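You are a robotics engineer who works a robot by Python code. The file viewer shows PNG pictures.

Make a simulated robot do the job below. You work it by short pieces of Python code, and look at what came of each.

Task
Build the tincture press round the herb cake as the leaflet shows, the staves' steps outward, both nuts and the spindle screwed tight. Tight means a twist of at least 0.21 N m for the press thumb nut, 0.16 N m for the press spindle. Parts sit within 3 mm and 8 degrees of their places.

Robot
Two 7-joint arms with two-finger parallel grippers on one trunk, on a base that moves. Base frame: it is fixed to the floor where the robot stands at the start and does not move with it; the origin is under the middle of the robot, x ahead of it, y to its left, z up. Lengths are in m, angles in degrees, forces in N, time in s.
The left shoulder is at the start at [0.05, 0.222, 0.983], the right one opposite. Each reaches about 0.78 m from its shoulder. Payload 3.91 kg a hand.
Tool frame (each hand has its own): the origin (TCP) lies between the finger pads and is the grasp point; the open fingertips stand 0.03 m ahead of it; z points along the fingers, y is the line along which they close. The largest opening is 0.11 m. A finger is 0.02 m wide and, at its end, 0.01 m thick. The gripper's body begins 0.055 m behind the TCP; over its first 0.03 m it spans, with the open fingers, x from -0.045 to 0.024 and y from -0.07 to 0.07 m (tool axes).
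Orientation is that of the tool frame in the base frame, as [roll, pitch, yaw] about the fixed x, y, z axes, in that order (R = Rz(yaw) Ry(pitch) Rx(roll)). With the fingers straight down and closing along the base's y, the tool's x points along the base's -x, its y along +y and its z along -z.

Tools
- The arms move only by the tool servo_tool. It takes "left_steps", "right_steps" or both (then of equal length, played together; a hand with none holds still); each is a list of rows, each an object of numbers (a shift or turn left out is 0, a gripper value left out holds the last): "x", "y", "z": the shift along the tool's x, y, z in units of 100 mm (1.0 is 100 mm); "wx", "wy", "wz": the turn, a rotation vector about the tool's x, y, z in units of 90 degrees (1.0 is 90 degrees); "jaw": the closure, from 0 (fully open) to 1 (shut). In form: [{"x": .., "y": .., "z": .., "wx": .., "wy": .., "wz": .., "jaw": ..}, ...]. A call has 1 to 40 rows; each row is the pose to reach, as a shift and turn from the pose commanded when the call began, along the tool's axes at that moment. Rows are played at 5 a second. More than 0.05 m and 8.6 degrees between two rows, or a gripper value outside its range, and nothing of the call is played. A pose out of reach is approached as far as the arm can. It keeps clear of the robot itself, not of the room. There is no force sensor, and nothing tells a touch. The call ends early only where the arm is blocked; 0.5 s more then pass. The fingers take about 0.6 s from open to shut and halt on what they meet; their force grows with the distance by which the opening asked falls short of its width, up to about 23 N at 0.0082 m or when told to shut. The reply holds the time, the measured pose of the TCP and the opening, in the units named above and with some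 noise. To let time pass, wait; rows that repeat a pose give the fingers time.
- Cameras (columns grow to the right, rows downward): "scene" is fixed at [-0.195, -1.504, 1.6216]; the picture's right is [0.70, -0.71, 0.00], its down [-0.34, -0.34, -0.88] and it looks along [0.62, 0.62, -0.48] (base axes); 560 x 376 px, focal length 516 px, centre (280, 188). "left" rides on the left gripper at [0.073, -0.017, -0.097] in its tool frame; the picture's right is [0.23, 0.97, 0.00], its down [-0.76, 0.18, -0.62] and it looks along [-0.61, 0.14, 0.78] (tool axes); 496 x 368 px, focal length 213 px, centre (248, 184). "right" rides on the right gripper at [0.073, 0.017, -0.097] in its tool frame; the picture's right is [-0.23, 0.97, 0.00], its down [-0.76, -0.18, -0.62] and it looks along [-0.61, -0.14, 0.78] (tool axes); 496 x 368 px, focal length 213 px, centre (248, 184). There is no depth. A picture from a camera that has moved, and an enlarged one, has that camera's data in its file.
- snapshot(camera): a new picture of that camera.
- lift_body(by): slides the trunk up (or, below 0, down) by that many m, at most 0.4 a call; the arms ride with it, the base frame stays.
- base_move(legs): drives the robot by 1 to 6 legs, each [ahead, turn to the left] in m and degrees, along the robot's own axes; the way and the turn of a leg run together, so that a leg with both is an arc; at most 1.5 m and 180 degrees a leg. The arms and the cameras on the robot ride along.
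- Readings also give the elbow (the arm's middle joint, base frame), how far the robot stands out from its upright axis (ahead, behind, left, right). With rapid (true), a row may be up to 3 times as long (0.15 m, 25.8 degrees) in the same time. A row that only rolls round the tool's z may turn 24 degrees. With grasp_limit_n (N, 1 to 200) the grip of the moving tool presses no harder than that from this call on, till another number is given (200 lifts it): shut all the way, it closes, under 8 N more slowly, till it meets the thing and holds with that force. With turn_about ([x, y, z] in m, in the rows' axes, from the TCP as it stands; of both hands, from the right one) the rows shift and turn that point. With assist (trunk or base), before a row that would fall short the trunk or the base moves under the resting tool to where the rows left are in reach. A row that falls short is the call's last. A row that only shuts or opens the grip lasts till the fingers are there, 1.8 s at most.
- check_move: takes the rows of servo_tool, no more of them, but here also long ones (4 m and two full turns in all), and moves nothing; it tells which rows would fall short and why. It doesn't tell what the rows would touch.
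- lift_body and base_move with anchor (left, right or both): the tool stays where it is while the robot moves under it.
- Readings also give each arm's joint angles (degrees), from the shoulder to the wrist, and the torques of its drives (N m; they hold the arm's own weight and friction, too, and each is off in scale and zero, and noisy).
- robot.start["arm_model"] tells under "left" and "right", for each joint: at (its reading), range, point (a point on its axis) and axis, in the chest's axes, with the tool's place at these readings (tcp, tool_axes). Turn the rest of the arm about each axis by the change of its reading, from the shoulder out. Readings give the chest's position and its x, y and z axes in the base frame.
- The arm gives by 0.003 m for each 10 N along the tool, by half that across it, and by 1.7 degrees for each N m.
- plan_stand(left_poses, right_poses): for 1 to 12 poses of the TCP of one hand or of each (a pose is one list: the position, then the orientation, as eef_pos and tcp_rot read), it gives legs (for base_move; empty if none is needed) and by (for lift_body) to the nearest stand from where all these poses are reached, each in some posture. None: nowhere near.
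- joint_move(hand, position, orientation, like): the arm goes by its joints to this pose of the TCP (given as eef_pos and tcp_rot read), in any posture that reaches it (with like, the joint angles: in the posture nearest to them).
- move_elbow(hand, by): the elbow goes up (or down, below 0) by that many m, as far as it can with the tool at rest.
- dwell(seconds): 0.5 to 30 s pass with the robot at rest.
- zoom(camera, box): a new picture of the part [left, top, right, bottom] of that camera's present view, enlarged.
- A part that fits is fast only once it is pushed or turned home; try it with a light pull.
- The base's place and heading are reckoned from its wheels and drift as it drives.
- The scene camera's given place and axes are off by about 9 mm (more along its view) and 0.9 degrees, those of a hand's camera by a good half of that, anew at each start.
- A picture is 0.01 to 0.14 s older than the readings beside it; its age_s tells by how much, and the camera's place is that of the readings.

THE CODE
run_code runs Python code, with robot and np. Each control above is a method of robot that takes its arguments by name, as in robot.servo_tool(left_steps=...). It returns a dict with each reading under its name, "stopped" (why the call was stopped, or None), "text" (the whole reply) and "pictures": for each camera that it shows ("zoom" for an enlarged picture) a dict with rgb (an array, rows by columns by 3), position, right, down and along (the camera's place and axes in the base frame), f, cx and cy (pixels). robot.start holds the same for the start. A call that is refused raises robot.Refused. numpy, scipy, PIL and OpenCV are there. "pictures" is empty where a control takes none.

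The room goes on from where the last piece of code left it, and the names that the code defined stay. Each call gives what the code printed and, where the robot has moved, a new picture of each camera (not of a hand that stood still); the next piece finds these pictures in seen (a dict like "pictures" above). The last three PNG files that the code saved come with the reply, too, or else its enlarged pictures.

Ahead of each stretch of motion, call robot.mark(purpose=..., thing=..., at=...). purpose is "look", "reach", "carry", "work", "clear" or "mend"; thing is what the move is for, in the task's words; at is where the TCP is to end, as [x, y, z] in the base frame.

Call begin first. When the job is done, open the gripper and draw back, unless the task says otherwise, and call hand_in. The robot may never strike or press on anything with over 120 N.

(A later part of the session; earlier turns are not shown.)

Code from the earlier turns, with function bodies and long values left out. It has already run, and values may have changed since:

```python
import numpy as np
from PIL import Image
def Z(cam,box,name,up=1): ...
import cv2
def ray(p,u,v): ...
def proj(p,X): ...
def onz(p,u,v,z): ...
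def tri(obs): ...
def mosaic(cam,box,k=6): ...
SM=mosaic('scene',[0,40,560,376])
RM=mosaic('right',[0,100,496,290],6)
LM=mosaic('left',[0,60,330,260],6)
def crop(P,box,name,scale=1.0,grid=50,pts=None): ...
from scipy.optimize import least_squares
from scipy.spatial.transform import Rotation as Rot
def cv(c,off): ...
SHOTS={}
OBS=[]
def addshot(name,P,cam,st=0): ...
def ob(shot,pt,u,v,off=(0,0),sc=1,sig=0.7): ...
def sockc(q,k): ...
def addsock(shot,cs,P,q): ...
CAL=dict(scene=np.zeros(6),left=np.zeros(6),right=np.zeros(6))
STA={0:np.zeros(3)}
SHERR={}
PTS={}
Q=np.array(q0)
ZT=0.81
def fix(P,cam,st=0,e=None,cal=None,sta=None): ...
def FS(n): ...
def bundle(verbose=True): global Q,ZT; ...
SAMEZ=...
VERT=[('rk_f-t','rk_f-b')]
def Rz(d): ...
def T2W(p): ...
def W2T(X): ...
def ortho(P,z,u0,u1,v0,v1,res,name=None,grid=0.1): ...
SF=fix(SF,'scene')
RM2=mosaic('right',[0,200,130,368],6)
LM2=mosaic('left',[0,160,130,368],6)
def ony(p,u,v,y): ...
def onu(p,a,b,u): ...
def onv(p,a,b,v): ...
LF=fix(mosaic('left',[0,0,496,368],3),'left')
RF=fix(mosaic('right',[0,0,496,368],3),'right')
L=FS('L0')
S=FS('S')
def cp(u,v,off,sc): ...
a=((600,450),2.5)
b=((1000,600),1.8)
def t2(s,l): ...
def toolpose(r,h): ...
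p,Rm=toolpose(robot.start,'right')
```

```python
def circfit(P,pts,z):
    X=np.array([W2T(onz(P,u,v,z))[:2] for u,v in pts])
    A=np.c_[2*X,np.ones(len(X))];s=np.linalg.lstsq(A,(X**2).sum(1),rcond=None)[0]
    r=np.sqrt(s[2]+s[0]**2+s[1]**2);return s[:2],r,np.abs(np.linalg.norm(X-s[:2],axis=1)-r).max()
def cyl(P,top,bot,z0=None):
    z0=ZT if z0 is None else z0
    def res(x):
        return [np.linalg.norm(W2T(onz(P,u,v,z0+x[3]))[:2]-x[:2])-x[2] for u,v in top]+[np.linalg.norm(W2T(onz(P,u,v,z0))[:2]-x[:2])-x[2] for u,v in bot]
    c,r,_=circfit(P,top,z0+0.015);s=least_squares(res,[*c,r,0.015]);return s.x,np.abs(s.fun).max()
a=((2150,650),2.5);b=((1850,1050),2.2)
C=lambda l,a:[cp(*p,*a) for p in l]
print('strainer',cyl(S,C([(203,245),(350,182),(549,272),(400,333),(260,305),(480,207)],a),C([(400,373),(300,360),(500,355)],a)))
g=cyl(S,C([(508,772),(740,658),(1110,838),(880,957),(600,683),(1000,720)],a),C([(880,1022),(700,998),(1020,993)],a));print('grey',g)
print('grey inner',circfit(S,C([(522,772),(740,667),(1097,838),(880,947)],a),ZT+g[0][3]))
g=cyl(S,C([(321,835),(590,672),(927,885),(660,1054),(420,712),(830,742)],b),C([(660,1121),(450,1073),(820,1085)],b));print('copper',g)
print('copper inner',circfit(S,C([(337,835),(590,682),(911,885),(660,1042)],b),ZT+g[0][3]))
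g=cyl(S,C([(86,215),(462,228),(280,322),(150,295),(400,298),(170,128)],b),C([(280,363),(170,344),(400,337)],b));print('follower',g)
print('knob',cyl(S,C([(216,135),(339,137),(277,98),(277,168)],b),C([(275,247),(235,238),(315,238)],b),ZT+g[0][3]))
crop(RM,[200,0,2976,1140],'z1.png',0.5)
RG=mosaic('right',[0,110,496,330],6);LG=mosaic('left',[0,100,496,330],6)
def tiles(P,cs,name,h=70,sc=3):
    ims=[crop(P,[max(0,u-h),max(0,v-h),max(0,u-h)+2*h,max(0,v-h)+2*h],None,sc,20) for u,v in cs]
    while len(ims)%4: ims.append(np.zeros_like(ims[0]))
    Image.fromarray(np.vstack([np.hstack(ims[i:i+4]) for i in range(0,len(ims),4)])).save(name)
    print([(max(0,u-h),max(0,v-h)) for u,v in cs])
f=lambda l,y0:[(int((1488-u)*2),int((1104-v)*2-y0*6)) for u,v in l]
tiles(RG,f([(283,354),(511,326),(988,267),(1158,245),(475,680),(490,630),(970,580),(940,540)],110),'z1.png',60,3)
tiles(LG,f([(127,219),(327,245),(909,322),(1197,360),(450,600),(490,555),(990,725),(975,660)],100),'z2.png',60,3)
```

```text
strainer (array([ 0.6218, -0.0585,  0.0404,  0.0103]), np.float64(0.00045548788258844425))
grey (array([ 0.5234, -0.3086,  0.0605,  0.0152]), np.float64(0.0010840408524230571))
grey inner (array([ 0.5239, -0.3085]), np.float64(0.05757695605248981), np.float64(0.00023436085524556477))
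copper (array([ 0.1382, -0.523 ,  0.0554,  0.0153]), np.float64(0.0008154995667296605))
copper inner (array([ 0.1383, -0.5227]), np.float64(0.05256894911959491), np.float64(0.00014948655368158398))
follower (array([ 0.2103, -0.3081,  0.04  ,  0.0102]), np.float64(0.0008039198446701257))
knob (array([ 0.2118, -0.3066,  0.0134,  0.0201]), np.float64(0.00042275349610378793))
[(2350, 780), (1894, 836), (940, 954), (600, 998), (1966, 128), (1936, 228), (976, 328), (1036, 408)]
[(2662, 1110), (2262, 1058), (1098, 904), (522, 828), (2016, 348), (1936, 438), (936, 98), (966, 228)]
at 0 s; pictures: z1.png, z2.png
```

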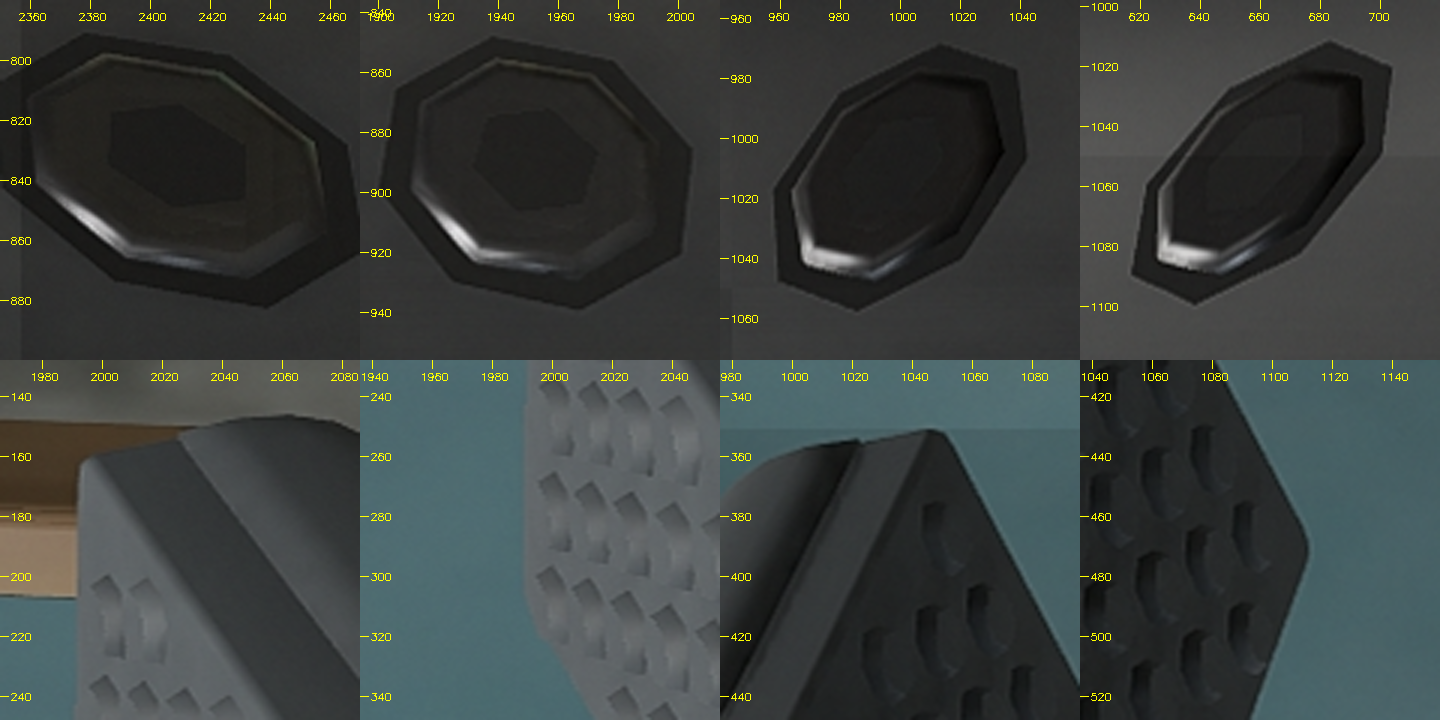

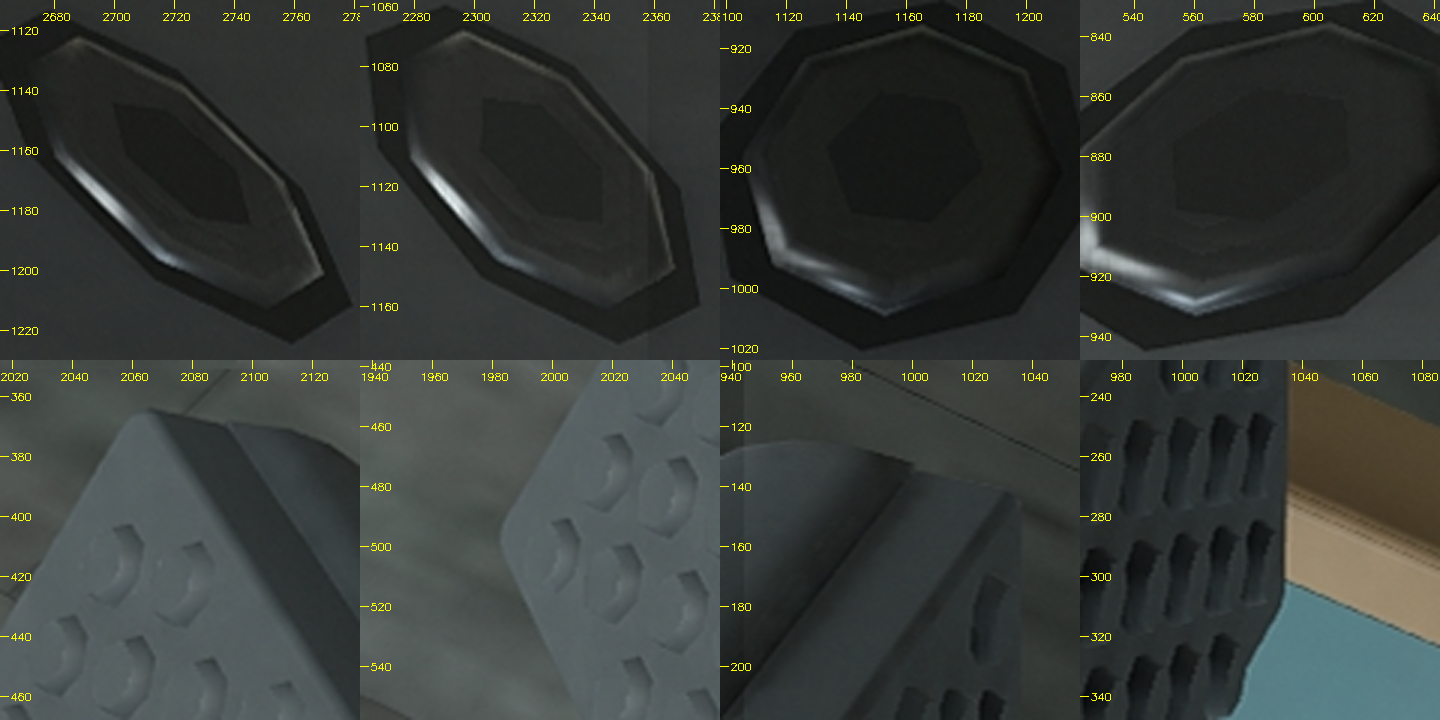

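```python
from scipy.spatial.transform import Slerp
R0m=np.diag([-1.,1,-1])
def Ry(d): return Rot.from_euler('y',d,degrees=True).as_matrix()
def Rx(d): return Rot.from_euler('x',d,degrees=True).as_matrix()
def ORI(yaw,pitch=0,roll=0): return Rz(yaw)@Ry(-pitch)@Rx(roll)@R0m
LAST=dict(robot.start); CMD={}; JAW={'left':0.,'right':0.}; LOG=[]
def reset_cmd(r=None):
    r=r or LAST
    for h in('left','right'): CMD[h]=toolpose(r,h)
reset_cmd()
def ang(A,B): return np.degrees(Rot.from_matrix(A.T@B).magnitude())
def path(start,wps,v=0.045,w=8.0,blend=0.03,ease=True,n=None):
    """wps: (pos,R[,jaw[,speed]]); returns list of (pos,R,jaw); corners rounded"""
    P=[start]+[(np.array(x[0],float),x[1],x[2] if len(x)>2 else None) for x in wps]
    sp=[x[3] if len(x)>3 and x[3] else v for x in wps]
    jaws=[start[2]]
    for x in P[1:]: jaws.append(jaws[-1] if x[2] is None else x[2])
    T=[0]
    for i in range(len(wps)):
        T.append(T[-1]+max(np.linalg.norm(P[i+1][0]-P[i][0])/sp[i],ang(P[i][1],P[i+1][1])/w,abs(jaws[i+1]-jaws[i])/0.35,1e-3))
    T=np.array(T);sl=Slerp(T,Rot.from_matrix([x[1] for x in P]));X=np.array([x[0] for x in P])
    e=1.0 if (ease and T[-1]>2) else 0
    N=max(1,int(np.ceil(T[-1]+e))) if n is None else n
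    # trapezoid time law
    wv=np.ones(N)
    if e and N>3: wv[0]=0.55;wv[-1]=0.45
    s=np.cumsum(wv)/wv.sum()*T[-1];s[-1]=T[-1]
    out=[]
    for t in s:
        h=min(blend/0.045*0.5,t,T[-1]-t)
        ts=np.clip(t+np.linspace(-h,h,7),0,T[-1])
        p=np.array([np.interp(ts,T,X[:,k]).mean() for k in range(3)])
        out.append((p,sl([min(t,T[-1])]).as_matrix()[0],float(np.interp(t,T,jaws))))
    return out
def torows(h,poses):
    p0,R0=CMD[h];rows=[]
    for p,R,j in poses:
        d=R0.T@(p-p0)*10;wv=np.degrees(Rot.from_matrix(R0.T@R).as_rotvec())/90
        rows.append(dict(x=float(d[0]),y=float(d[1]),z=float(d[2]),wx=float(wv[0]),wy=float(wv[1]),wz=float(wv[2]),jaw=float(np.clip(j,0,1))))
    return rows
def show(r,hands=('left','right')):
    for h in hands:
        p,R=toolpose(r,h)
        print(h,'pos',p,'err mm',np.round((p-CMD[h][0])*1e3,1),'rot err',np.round(np.degrees(Rot.from_matrix(R@CMD[h][1].T).as_rotvec()),2),'gap',r[h+'_finger_gap'],'\n   q',r[h+'_joint angles'],'tq',r[h+'_joint torques'],'elb',r[h+'_elbow'])
    print('t',r['time'],'stopped',r['stopped'],'base',r['robot x, y, heading'],'chest',r['chest position'],'out',r['stands out'])
def play(poses,check=False,quiet=False,**kw):
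    global LAST
    n=max(len(v) for v in poses.values())
    for h in poses: poses[h]=list(poses[h])+[poses[h][-1]]*(n-len(poses[h]))
    if check: return robot.check_move(**{h+'_steps':torows(h,poses[h]) for h in poses})['text']
    for i in range(0,n,40):
        r=robot.servo_tool(**{h+'_steps':torows(h,poses[h][i:i+40]) for h in poses},**kw)
        LAST=r;LOG.append(r)
        for h in poses:
            x=poses[h][i:i+40][-1];CMD[h]=(x[0].copy(),x[1].copy());JAW[h]=x[2]
        if r['stopped']:
            print('STOPPED',r['text']);break
    if not quiet: show(r,list(poses))
    return r
def go(left=None,right=None,check=False,quiet=False,kw={},**k):
    poses={}
    for h,w in(('left',left),('right',right)):
        if w: poses[h]=path((*CMD[h],JAW[h]),w,**k)
    if len(poses)==2:
        n=max(len(v) for v in poses.values());k=dict(k,n=n)
        for h,w in(('left',left),('right',right)): poses[h]=path((*CMD[h],JAW[h]),w,**k)
    return play(poses,check,quiet,**kw)
lw=[([0.38,0.10,1.20],ORI(0,40))];rw=[([0.36,-0.34,1.25],ORI(-50,35))]
print(go(lw,rw,check=True))
robot.mark(purpose='look',thing='second thumb nut and the way round the table',at=[0.36,-0.34,1.25])
r=go(lw,rw)
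print(r['text'])
for h in('left','right'):
    p,Rm=toolpose(r,h);P=r['pictures'][h];print(Rm.T@(P['position']-p),Rm.T@P['right'],Rm.T@P['along'])
```

```text
every row is in reach
left pos [0.38   0.1004 1.1999] err mm [ 0.   0.4 -0.1] rot err [-0.23  0.1  -0.09] gap 0.11 
   q [150.6, 29.1, -90.4, 92.2, -71.3, 98.5, -115.5] tq [7.14, -0.71, 3.1, -3.61, -0.54, -0.31, 0.06] elb [0.183, 0.3505, 1.2174]
right pos [ 0.3619 -0.3413  1.2488] err mm [ 1.9 -1.3 -1.2] rot err [ 0.34 -0.25 -0.01] gap 0.1103 
   q [-5.1, 146.5, 46.6, 75.8, -68.9, 111.4, -115.0] tq [6.89, 5.4, 1.93, -4.03, -0.28, -0.19, -0.03] elb [0.0874, -0.3739, 1.2351]
t 2.3 stopped None base [0.0027, -0.0021, 0.2] chest [-0.0007, 0.0002, 0.983] out [0.428, 0.293, 0.409, 0.448]
time: 2.3
left_eef_pos: [0.38, 0.1004, 1.1999]
left_tcp_rot: [-179.7, 39.9, -179.9]
left_finger_gap: 0.11
left_joint angles: [150.6, 29.1, -90.4, 92.2, -71.3, 98.5, -115.5]
left_joint torques: [7.14, -0.71, 3.1, -3.61, -0.54, -0.31, 0.06]
left_elbow: [0.183, 0.3505, 1.2174]
right_eef_pos: [0.3619, -0.3413, 1.2488]
right_tcp_rot: [179.5, 34.9, 129.7]
right_finger_gap: 0.1103
right_joint angles: [-5.1, 146.5, 46.6, 75.8, -68.9, 111.4, -115.0]
right_joint torques: [6.89, 5.4, 1.93, -4.03, -0.28, -0.19, -0.03]
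right_elbow: [0.0874, -0.3739, 1.2351]
left joints allow a turn about the tool's z of: [60.0, -290.0]
right joints allow a turn about the tool's z of: [280.0, -50.0]
trunk travel left (down, up): [-0.225, 0.257]
robot x, y, heading: [0.0027, -0.0021, 0.2]
stands out: [0.428, 0.293, 0.409, 0.448]
chest position: [-0.0007, 0.0002, 0.983]
chest axes: [[1.0, 0.0, -0.0002], [0.0, 1.0, 0.0002], [0.0002, -0.0002, 1.0]]
Traceback (most recent call last):
  File "code18", line 75, in <module>
    p,Rm=toolpose(r,h);P=r['pictures'][h];print(Rm.T@(P['position']-p),Rm.T@P['right'],Rm.T@P['along'])
                         ~~~~~~~~~~~~~^^^
KeyError: 'left'
at 2 s; pictures: scene, right, left
```

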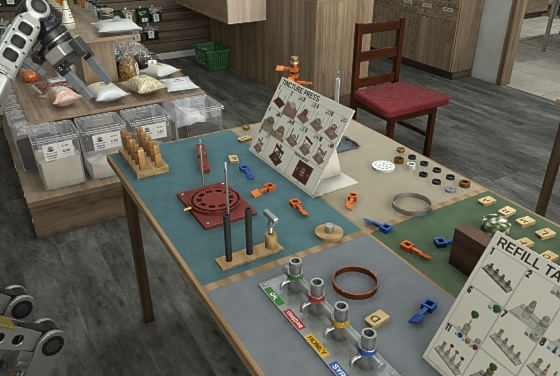

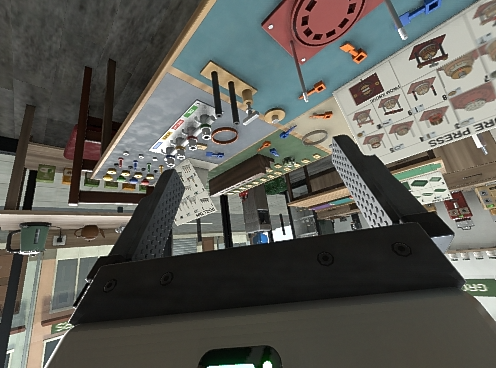

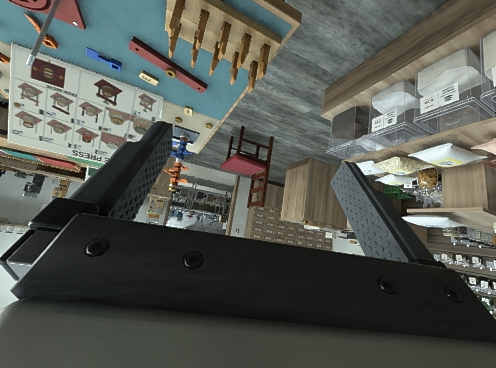

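```python
for h in('left','right'):
    p,Rm=toolpose(r,h);P=seen[h];print(Rm.T@(P['position']-p),Rm.T@P['right'],Rm.T@P['along'])
R1=mosaic('right',[0,0,496,260],6);L1=mosaic('left',[0,0,496,260],6)
addshot('R1',R1,'right');addshot('L1',L1,'left')
Image.fromarray(R1['rgb'][500:1400,300:2100][::-1,::-1]).save('z1.png')
Image.fromarray(L1['rgb'][300:1400,600:2200][::-1,::-1]).save('z2.png')
```

```text
[ 0.0738 -0.0181 -0.0976] [0.2262 0.974  0.0009] [-0.6073  0.1403  0.782 ]
[ 0.0729  0.0165 -0.0968] [-0.2262  0.9741  0.0006] [-0.6055 -0.1411  0.7832]
at 2 s; pictures: z1.png, z2.png
```

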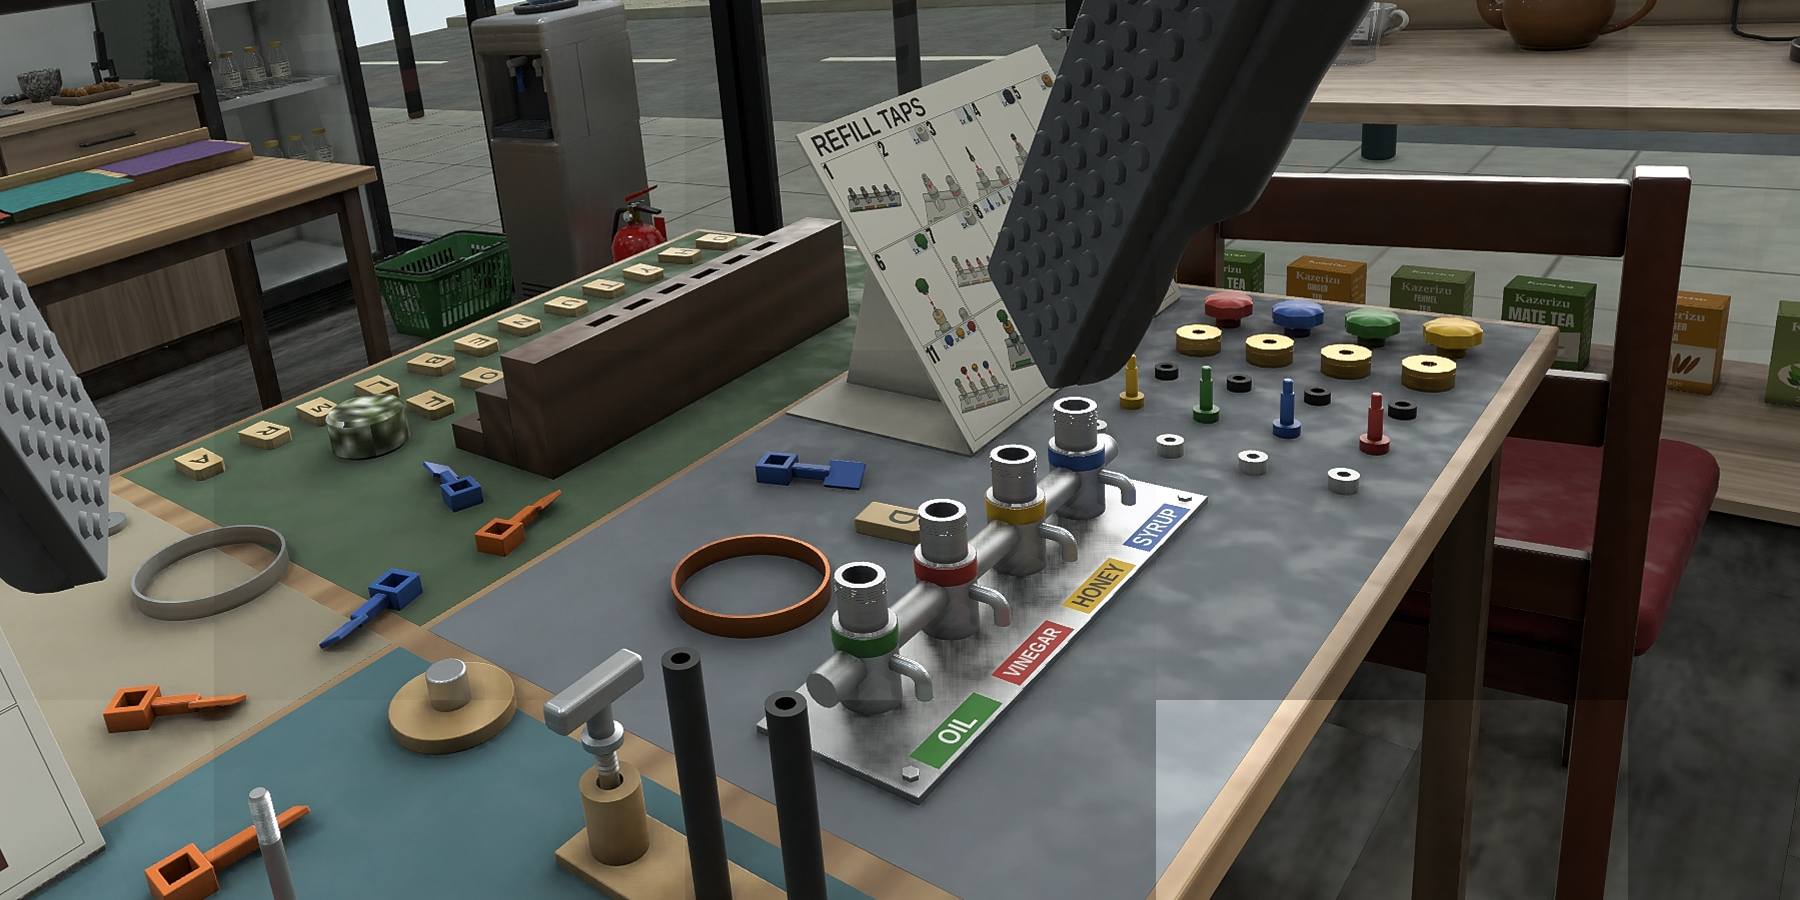

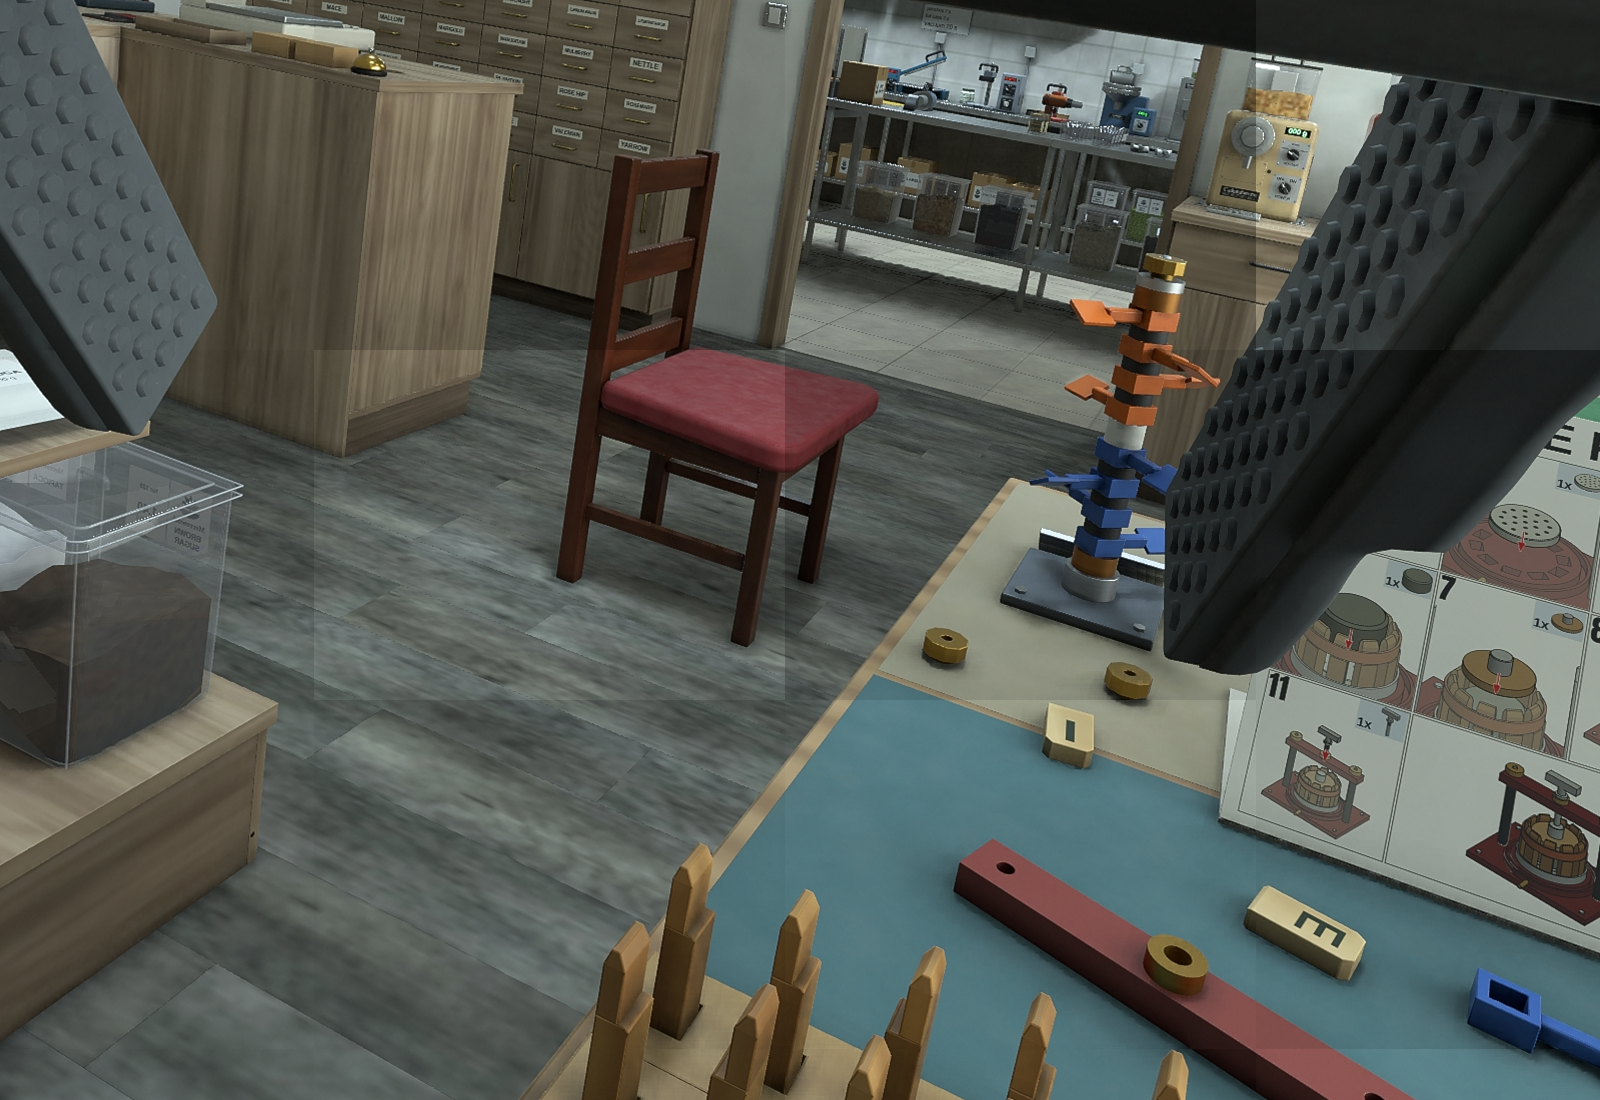

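```python
def sim(p,legs):
    x,y,h=p;out=[]
    for d,t in legs:
        for i in range(50):
            h+=t/100;x+=d/50*np.cos(np.radians(h));y+=d/50*np.sin(np.radians(h));h+=t/100
        out.append((round(x,3),round(y,3),round(h,1)))
    return out
legs=[[0.12,65],[0.283,0],[0.70,-80.3]]
print(sim((-0.742,0.211,15.3),legs))
def drive(legs,**k):
    global LAST
    r=robot.base_move(legs=legs,**k);LAST=r;LOG.append(r);reset_cmd(r);show(r);return r
robot.mark(purpose='reach',thing='strainer disc',at=T2W([0.24,0.65,1.25]).tolist())
r=drive(legs)
print(r['text'])
x,y,hd=r['robot x, y, heading'];print(W2T([x,y,0]),hd-Q[3])
```

```text
[(np.float64(-0.666), np.float64(0.295), 80.3), (np.float64(-0.618), np.float64(0.574), 80.3), (np.float64(-0.126), np.float64(0.989), 0.0)]
left pos [1.1792 0.5871 1.2011] err mm [0. 0. 0.] rot err [0. 0. 0.] gap 0.11 
   q [150.4, 29.2, -90.2, 92.2, -71.3, 98.7, -115.5] tq [7.5, 0.09, 3.13, -3.45, -0.5, -0.32, 0.05] elb [1.0655, 0.8832, 1.2188]
right pos [1.034  0.1696 1.249 ] err mm [0. 0. 0.] rot err [0. 0. 0.] gap 0.1103 
   q [-5.0, 146.8, 46.3, 75.7, -68.8, 111.5, -114.9] tq [6.79, 4.26, 2.02, -3.66, -0.3, -0.25, 0.01] elb [0.7623, 0.218, 1.238]
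t 10.8 stopped None base [0.7873, 0.6012, -16.8] chest [0.7881, 0.6001, 0.9847] out [0.427, 0.293, 0.409, 0.447]
time: 10.8
left_eef_pos: [1.1792, 0.5871, 1.2011]
left_tcp_rot: [-179.7, 39.9, 163.0]
left_finger_gap: 0.11
left_joint angles: [150.4, 29.2, -90.2, 92.2, -71.3, 98.7, -115.5]
left_joint torques: [7.5, 0.09, 3.13, -3.45, -0.5, -0.32, 0.05]
left_elbow: [1.0655, 0.8832, 1.2188]
right_eef_pos: [1.034, 0.1696, 1.249]
right_tcp_rot: [179.6, 34.9, 112.5]
right_finger_gap: 0.1103
right_joint angles: [-5.0, 146.8, 46.3, 75.7, -68.8, 111.5, -114.9]
right_joint torques: [6.79, 4.26, 2.02, -3.66, -0.3, -0.25, 0.01]
right_elbow: [0.7623, 0.218, 1.238]
trunk travel left (down, up): [-0.225, 0.257]
robot x, y, heading: [0.7873, 0.6012, -16.8]
stands out: [0.427, 0.293, 0.409, 0.447]
chest position: [0.7881, 0.6001, 0.9847]
chest axes: [[0.9566, -0.2915, 0.0002], [0.2915, 0.9566, 0.0001], [-0.0002, 0.0, 1.0]]
cut short: leg 3
[-0.1412  0.9988  0.    ] -1.4944209746331225
at 11 s; pictures: scene, right, left
```

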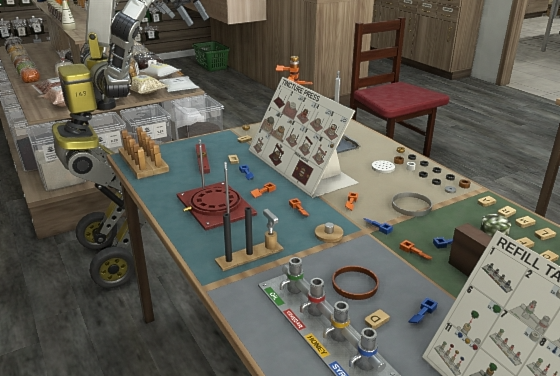

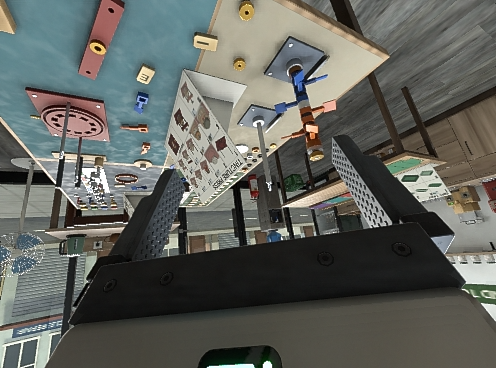

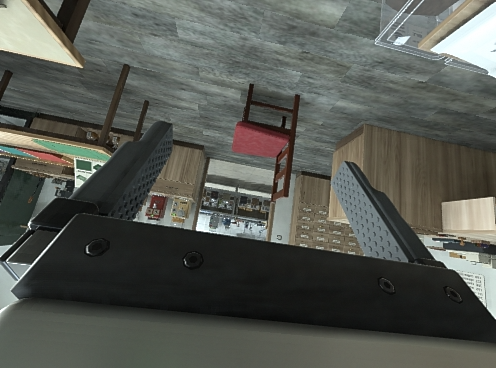

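```python
S2=fix(mosaic('scene',[0,0,240,340],4),'scene')
im=S2['rgb'].copy()
x,y,hd=r['robot x, y, heading']
def line3(im,P,A,B,c=(0,255,0)):
    a,b=proj(P,np.array([A,B]));cv2.line(im,tuple(int(t) for t in a),tuple(int(t) for t in b),c,1,cv2.LINE_AA)
B=lambda p:Rz(hd)@np.array(p)+[x,y,0]
line3(im,S2,B([0,0,0]),B([0,0,1.3]))
for z in (0,0.8):
    for a,b in (((-.2,-.2),(.2,-.2)),((.2,-.2),(.2,.2)),((.2,.2),(-.2,.2)),((-.2,.2),(-.2,-.2)),((-.2,0),(.2,0)),((0,-.2),(0,.2))): line3(im,S2,B([*a,z]),B([*b,z]),(255,0,0))
Image.fromarray(im).save('z1.png')
R2=mosaic('right',[0,0,496,260],6);L2=mosaic('left',[0,0,496,260],3)
Image.fromarray(R2['rgb'][0:1300,100:2500][::-1,::-1]).resize((1800,975)).save('z2.png')
Image.fromarray(L2['rgb'][::-1,::-1]).save('z3.png')
```

```text
at 11 s; pictures: z1.png, z2.png, z3.png
```

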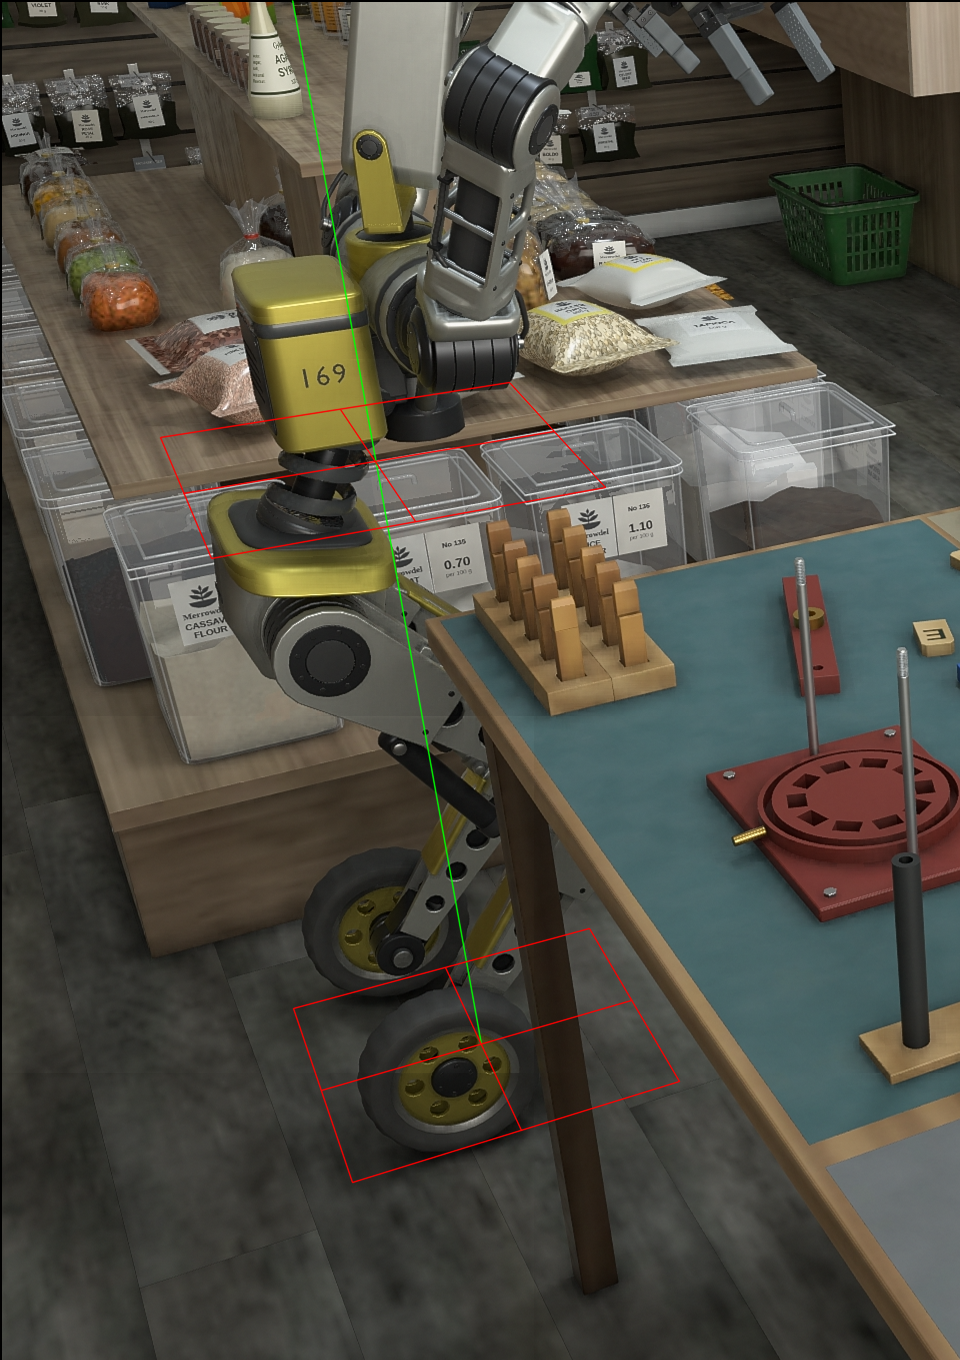

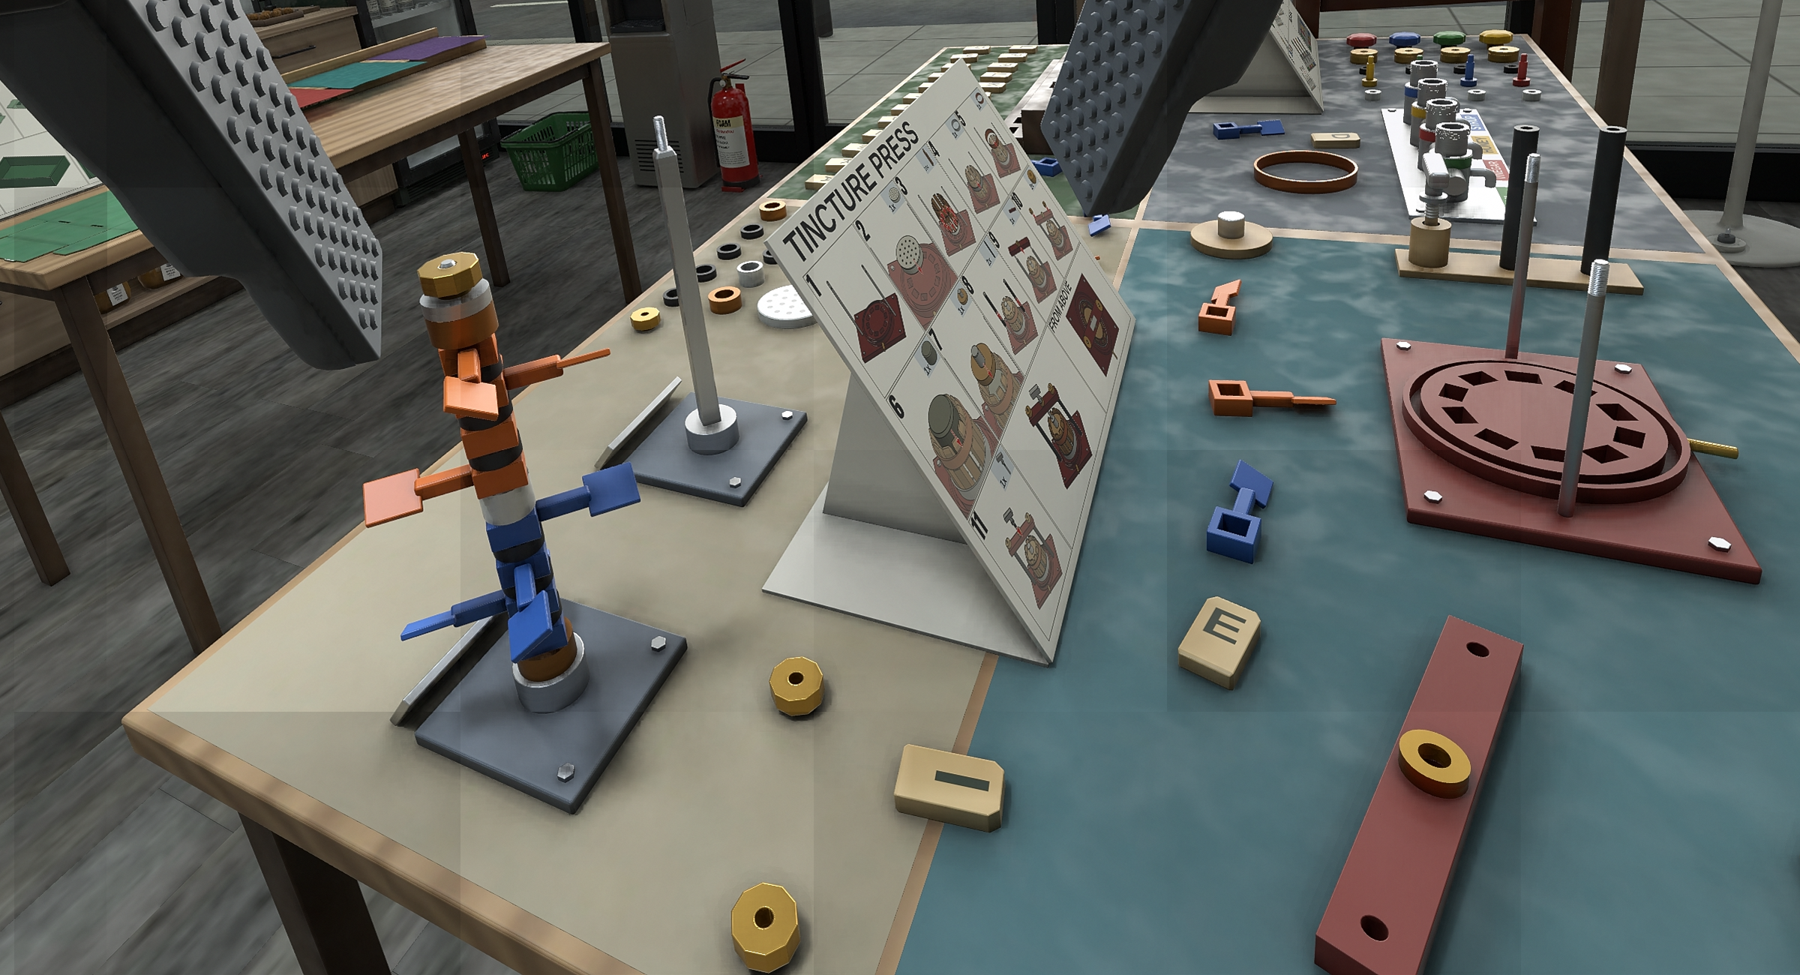

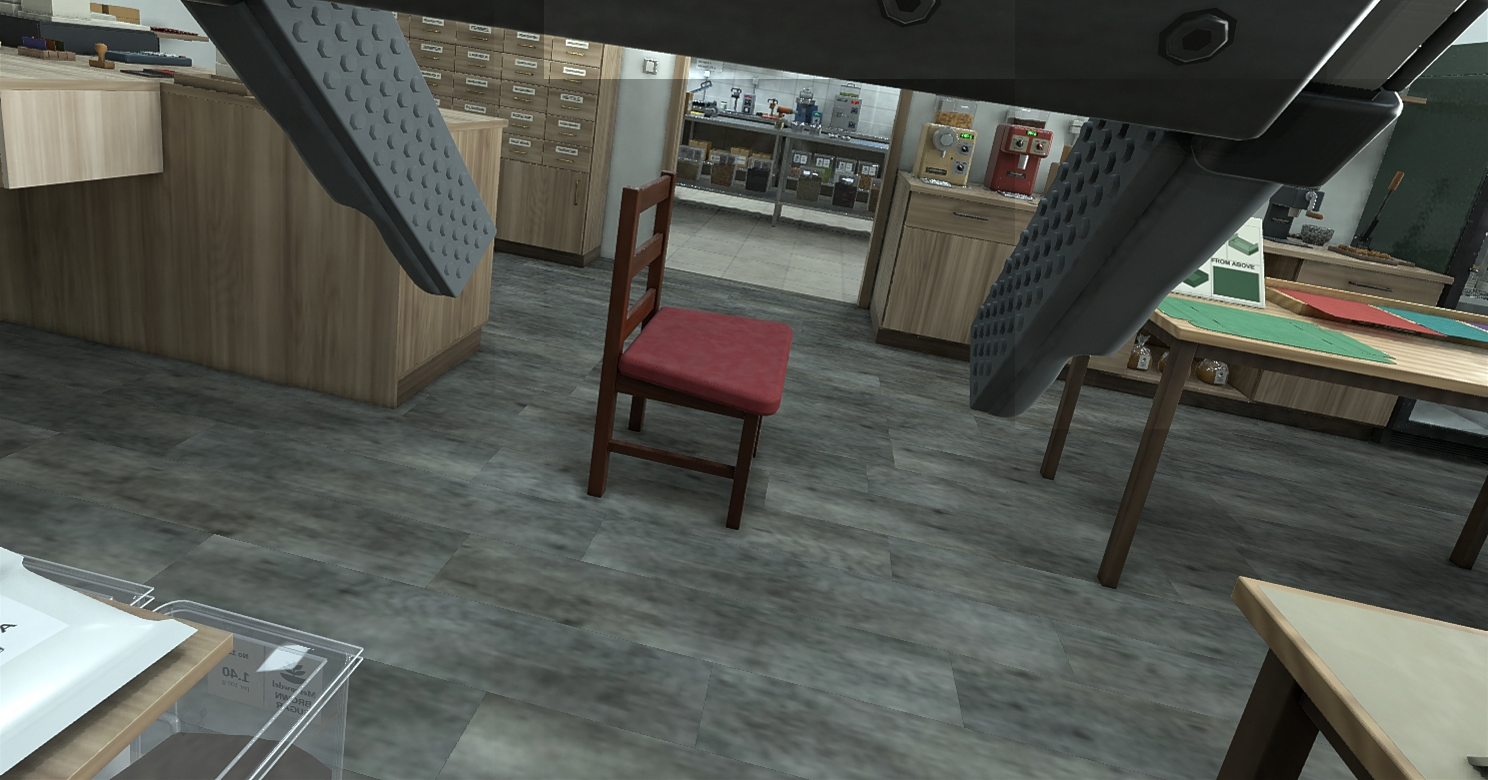

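```python
def mk(rt,al):
    al=np.array(al)/np.linalg.norm(al);rt=np.array(rt);rt=rt-al*(rt@al);rt/=np.linalg.norm(rt);return np.stack([rt,np.cross(al,rt),al],1)
MOUNT={'left':(np.array([0.073,-0.017,-0.097]),mk([0.2272,0.9738,0],[-0.607,0.1415,0.782])),'right':(np.array([0.073,0.017,-0.097]),mk([-0.2272,0.9738,0],[-0.607,-0.1415,0.782]))}
def camR(P):
    R=np.stack([P['right'],P['down'],P['along']],1);u,_,vt=np.linalg.svd(R);return u@vt
def fused(r,P,h):
    p,R=toolpose(r,h);R2=camR(P)@MOUNT[h][1].T
    Rf=R@Rot.from_rotvec(0.5*Rot.from_matrix(R.T@R2).as_rotvec()).as_matrix()
    p2=P['position']-Rf@MOUNT[h][0]
    return 0.55*p+0.45*p2,Rf
def handcam(P,h,tp):
    o=dict(P);R=tp[1]@MOUNT[h][1];o.update(position=tp[0]+tp[1]@MOUNT[h][0],right=R[:,0],down=R[:,1],along=R[:,2]);return o
ST=0
def addhand(name,P,h,r=None,st=None):
    r=r or LAST;tp=fused(r,P,h);addshot(name,handcam(P,h,tp),h,ST if st is None else st);SHOTS[name]['tool']=tp;SHOTS[name]['gap']=r[h+'_finger_gap']
addhand('R0',RM,'right',robot.start);addhand('L0',LM,'left',robot.start);addhand('R1',R1,'right',LOG[0]);addhand('L1',L1,'left',LOG[0])
ST=1;STA[1]=np.zeros(3);addhand('R2',R2,'right')
GOB=[] # (hand,kind,sx,sy,u,v in full 6x picture,gap)
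for h,y0,l in(('right',660,[(2409.3,832.3),(1953,889),(996.7,1010.7),(656.7,1054),(1992.7,162),(1991.7,312),(1049.3,351.3),(1113,470.7)]),('left',600,[(2723,1164.3),(2323,1111.3),(1159.3,956.3),(580.7,879.7),(2061.7,363.7),(1982,498.7),(1036,143),(1034.7,308)])):
    for (k,sx,sy),(u,v) in zip((('so',0,1),('si',0,1),('si',0,-1),('so',0,-1),('f',1,1),('f',-1,1),('f',1,-1),('f',-1,-1)),l): GOB.append((h,k,sx,sy,u,v+y0,0.11))
G=np.array([0.024,-0.0675,0.044,0.028,0.01,0.03,0.0]);F6=213.4*6
def toolcam(h,cal=None,k=6):
    R=MOUNT[h][1];P=dict(position=MOUNT[h][0],right=R[:,0],down=R[:,1],along=R[:,2],f=213.4*k,cx=248*k,cy=184*k)
    return fix(P,h,0,None,cal,{0:np.zeros(3)})
def gpt(g,k,sx,sy,gap):
    if k=='f': return [sx*g[4],sy*(gap/2+g[6]),g[5]]
    return [g[0],sy*(g[2] if k=='so' else g[3]),g[1]]
def bundle(verbose=True,nfev=30):
    global Q,ZT,G
    from scipy.sparse import lil_matrix
    names=sorted({o[1] for o in OBS if not isinstance(o[1],tuple)})
    for n in names:
        if n not in PTS:
            oo=[(FS(o[0]),o[2],o[3]) for o in OBS if o[1]==n]
            PTS[n]=tri(oo)[0] if len(oo)>1 else onz(*oo[0],ZT)
    hs=[n for n in SHOTS if SHOTS[n]['cam']!='scene' and any(o[0]==n for o in OBS)]; sts=[s for s in STA if s!=0]
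    x0=np.concatenate([CAL['scene'],CAL['left'],CAL['right'],Q,[ZT],G]+[STA[s] for s in sts]+[SHERR.get(n,np.zeros(6)) for n in hs]+[PTS[n] for n in names])
    byshot={n:[o for o in OBS if o[0]==n] for n in SHOTS}
    byshot={n:(oo,np.array([o[2:4] for o in oo]),np.array([o[4] for o in oo])[:,None]) for n,oo in byshot.items() if oo}
    def un(x):
        cal=dict(scene=x[:6],left=x[6:12],right=x[12:18]);q=x[18:25];zt=x[25];g=x[26:33];i=33
        sta={0:np.zeros(3)}
        for s in sts: sta[s]=x[i:i+3];i+=3
        se={}
        for n in hs: se[n]=x[i:i+6];i+=6
        pts={}
        for n in names: pts[n]=x[i:i+3];i+=3
        return cal,q,zt,g,sta,se,pts
    def res(x,det=False):
        cal,q,zt,g,sta,se,pts=un(x);r=[];D=[]
        sc={k:sockc(q,k) for k in range(-162,180,36)}
        for n,(oo,uv,sg) in byshot.items():
            s=SHOTS[n];P=fix(s,s['cam'],s['st'],se.get(n),cal,sta)
            X=np.array([sc[o[1][1]][o[1][2]] if isinstance(o[1],tuple) else pts[o[1]] for o in oo])
            e=proj(P,X)-uv;r.append((e/sg).ravel())
            if det: D+=list(zip(oo,e))
        tc={h:toolcam(h,cal) for h in('left','right')}
        for h,k,sx,sy,u,v,gap in GOB:
            e=proj(tc[h],gpt(g,k,sx,sy,gap))-[u,v];r.append(e/2.0)
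            if det: D.append(((h,k+str(sx)+str(sy),0,0,2.0),e))
        if det: return D
        r.append((g[4:]-[0.01,0.03,0])/[0.001,0.001,0.0004])
        r.append(cal['scene']/np.array([.006,.006,.012]+[np.radians(.55)]*3))
        for k in('left','right'): r.append(cal[k]/np.array([.003,.003,.005]+[np.radians(.33)]*3))
        for n in hs: r.append(se[n]/np.array([.0005]*3+[np.radians(.06)]*3))
        for s in sts: r.append(sta[s]/np.array([.3,.3,.2]))
        r.append(np.array([(pts[n][2]-zt)/0.0002 for n in names if n.startswith('T_')]))
        for grp in SAMEZ:
            g=[pts[n][2] for n in grp if n in pts]
            if len(g)>1: r.append((np.array(g)-np.mean(g))/0.0002)
        for (n1,n2) in VERT:
            if n1 in pts and n2 in pts: r.append((pts[n1]-pts[n2])[:2]/0.0003)
        return np.concatenate(r)
    sol=least_squares(res,x0,x_scale='jac',loss='soft_l1',f_scale=3,max_nfev=nfev)
    cal,Q,ZT,G,sta,se,pts=un(sol.x);CAL.update(cal);STA.update(sta);SHERR.update(se);PTS.update(pts)
    cov=np.linalg.pinv(sol.jac.T@sol.jac);sd=np.sqrt(np.diag(cov))
    if verbose:
        for k,i in zip(CAL,(0,6,12)): print(k,np.round(CAL[k][:3]*1e3,1),np.round(np.degrees(CAL[k][3:]),2),'sd',np.round(sd[i:i+3]*1e3,1),np.round(np.degrees(sd[i+3:i+6]),2))
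        print('Q',np.round(Q,4),'sd',np.round(sd[18:21]*1e3,1),'ZT',round(ZT,4),'G',G,'STA',STA)
        D=res(sol.x,True);print('rms',np.sqrt(np.mean([e@e for o,e in D])),[(o[0],o[1],np.round(e,1)) for o,e in D if np.linalg.norm(e)/o[4]>3])
        print('shot err',{n:np.round(np.r_[SHERR[n][:3]*1e3,np.degrees(SHERR[n][3:])],2).tolist() for n in hs[-6:]})
bundle()
TL={}
def ptiles(shot,names,fn,h=45,sc=3,ncol=5):
    P=FS(shot);ims=[];H,W=P['rgb'].shape[:2];L=[]
    for n in names:
        u,v=proj(P,PTS[n]);x0=int(np.clip(u-h,0,W-2*h));y0=int(np.clip(v-h,0,H-2*h))
        im=crop(P,[x0,y0,x0+2*h,y0+2*h],None,sc,0,[(u,v)]);cv2.putText(im,n,(3,14),0,0.5,(255,255,0),1);cv2.rectangle(im,(0,0),(im.shape[1],im.shape[0]),(0,0,0),1);ims.append(im);L.append((n,x0,y0))
    while len(ims)%ncol: ims.append(np.zeros_like(ims[0]))
    Image.fromarray(np.vstack([np.hstack(ims[i:i+ncol]) for i in range(0,len(ims),ncol)])).save(fn)
    TL[fn]=(shot,L,2*h*sc,sc,ncol)
def click(fn,pts,sig=0.7):
    shot,L,w,sc,ncol=TL[fn]
    for x,y in pts:
        n,x0,y0=L[int(y//w)*ncol+int(x//w)];OBS.append((shot,n,x0+(x%w)/sc,y0+(y%w)/sc,sig))
PTS['rod+']=T2W([0,0.092,0.99]);PTS['rod-']=T2W([0,-0.092,0.99]);PTS['b+-']=T2W([0.07,-0.1,0.8166])
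PTS['T_teal_b+']=T2W([0.307,0.54]);PTS['T_teal_b-']=T2W([0.307,-0.338]);PTS['T_grey_b+']=T2W([0.307,-0.362]);PTS['T_beige_f+']=T2W([0.315,0.54]);PTS['T_green_b+']=T2W([0.81,-0.362]);PTS['T_beige_b-']=T2W([0.81,-0.338]);PTS['T_beige_b+']=T2W([0.81,0.54]);PTS['T_green_f+']=T2W([0.315,-0.362]);PTS['T_beige_f-']=T2W([0.315,-0.338])
ptiles('S',['rod+','rod-','T_teal_b+','T_teal_b-','T_grey_b+','T_beige_f+','T_green_b+','T_beige_b-','T_green_f+','T_beige_f-'],'z1.png')
ptiles('R1',['rod-','b+-','b--','slv1','slv2','tap1','tap2','oil1','oil3','vin4','T_teal_b-','T_grey_b+','T_teal_f-','T_grey_f+','T_green_b+'],'z2.png')
ptiles('L1',['rod+','b++','T_teal_b+','T_teal_f+','rk_f+t','rk_b-t','rk_m-t','rk_f-t','T_beige_b+','T_beige_f+'],'z3.png')
```

```text
scene [6.7 5.  2.2] [0.08 0.37 0.12] sd [2.7 2.1 4.6] [0.06 0.08 0.08]
left [-6.2 -1.6  6.7] [ 0.19 -0.36 -0.22] sd [0.2 0.6 1.2] [0.08 0.07 0.05]
right [-3.7 -5.4 -6.4] [ 0.48  0.21 -0.15] sd [0.2 0.6 1.3] [0.08 0.07 0.06]
Q [  0.6589  -0.4028   0.8245 -15.2536   0.049    0.0204   0.0144] sd [1.6 0.9 2. ] ZT 0.7985 G [ 0.0234 -0.0635  0.0454  0.0249  0.0096  0.0294  0.0001] STA {0: array([0., 0., 0.]), 1: array([-0.,  0., -0.])}
rms 0.6603095237157514 [('S', ('sock', -90, 1), array([-2.6, -0.3])), ('S', ('sock', 126, 0), array([-0.6,  2.3])), ('S', ('sock', 126, 2), array([ 1. , -2.4]))]
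shot err {'R0': [0.11, -0.09, 0.04, 0.0, 0.01, -0.0], 'L0': [-0.07, 0.06, -0.11, 0.01, -0.02, 0.0]}
at 11 s; pictures: z1.png, z2.png, z3.png
```

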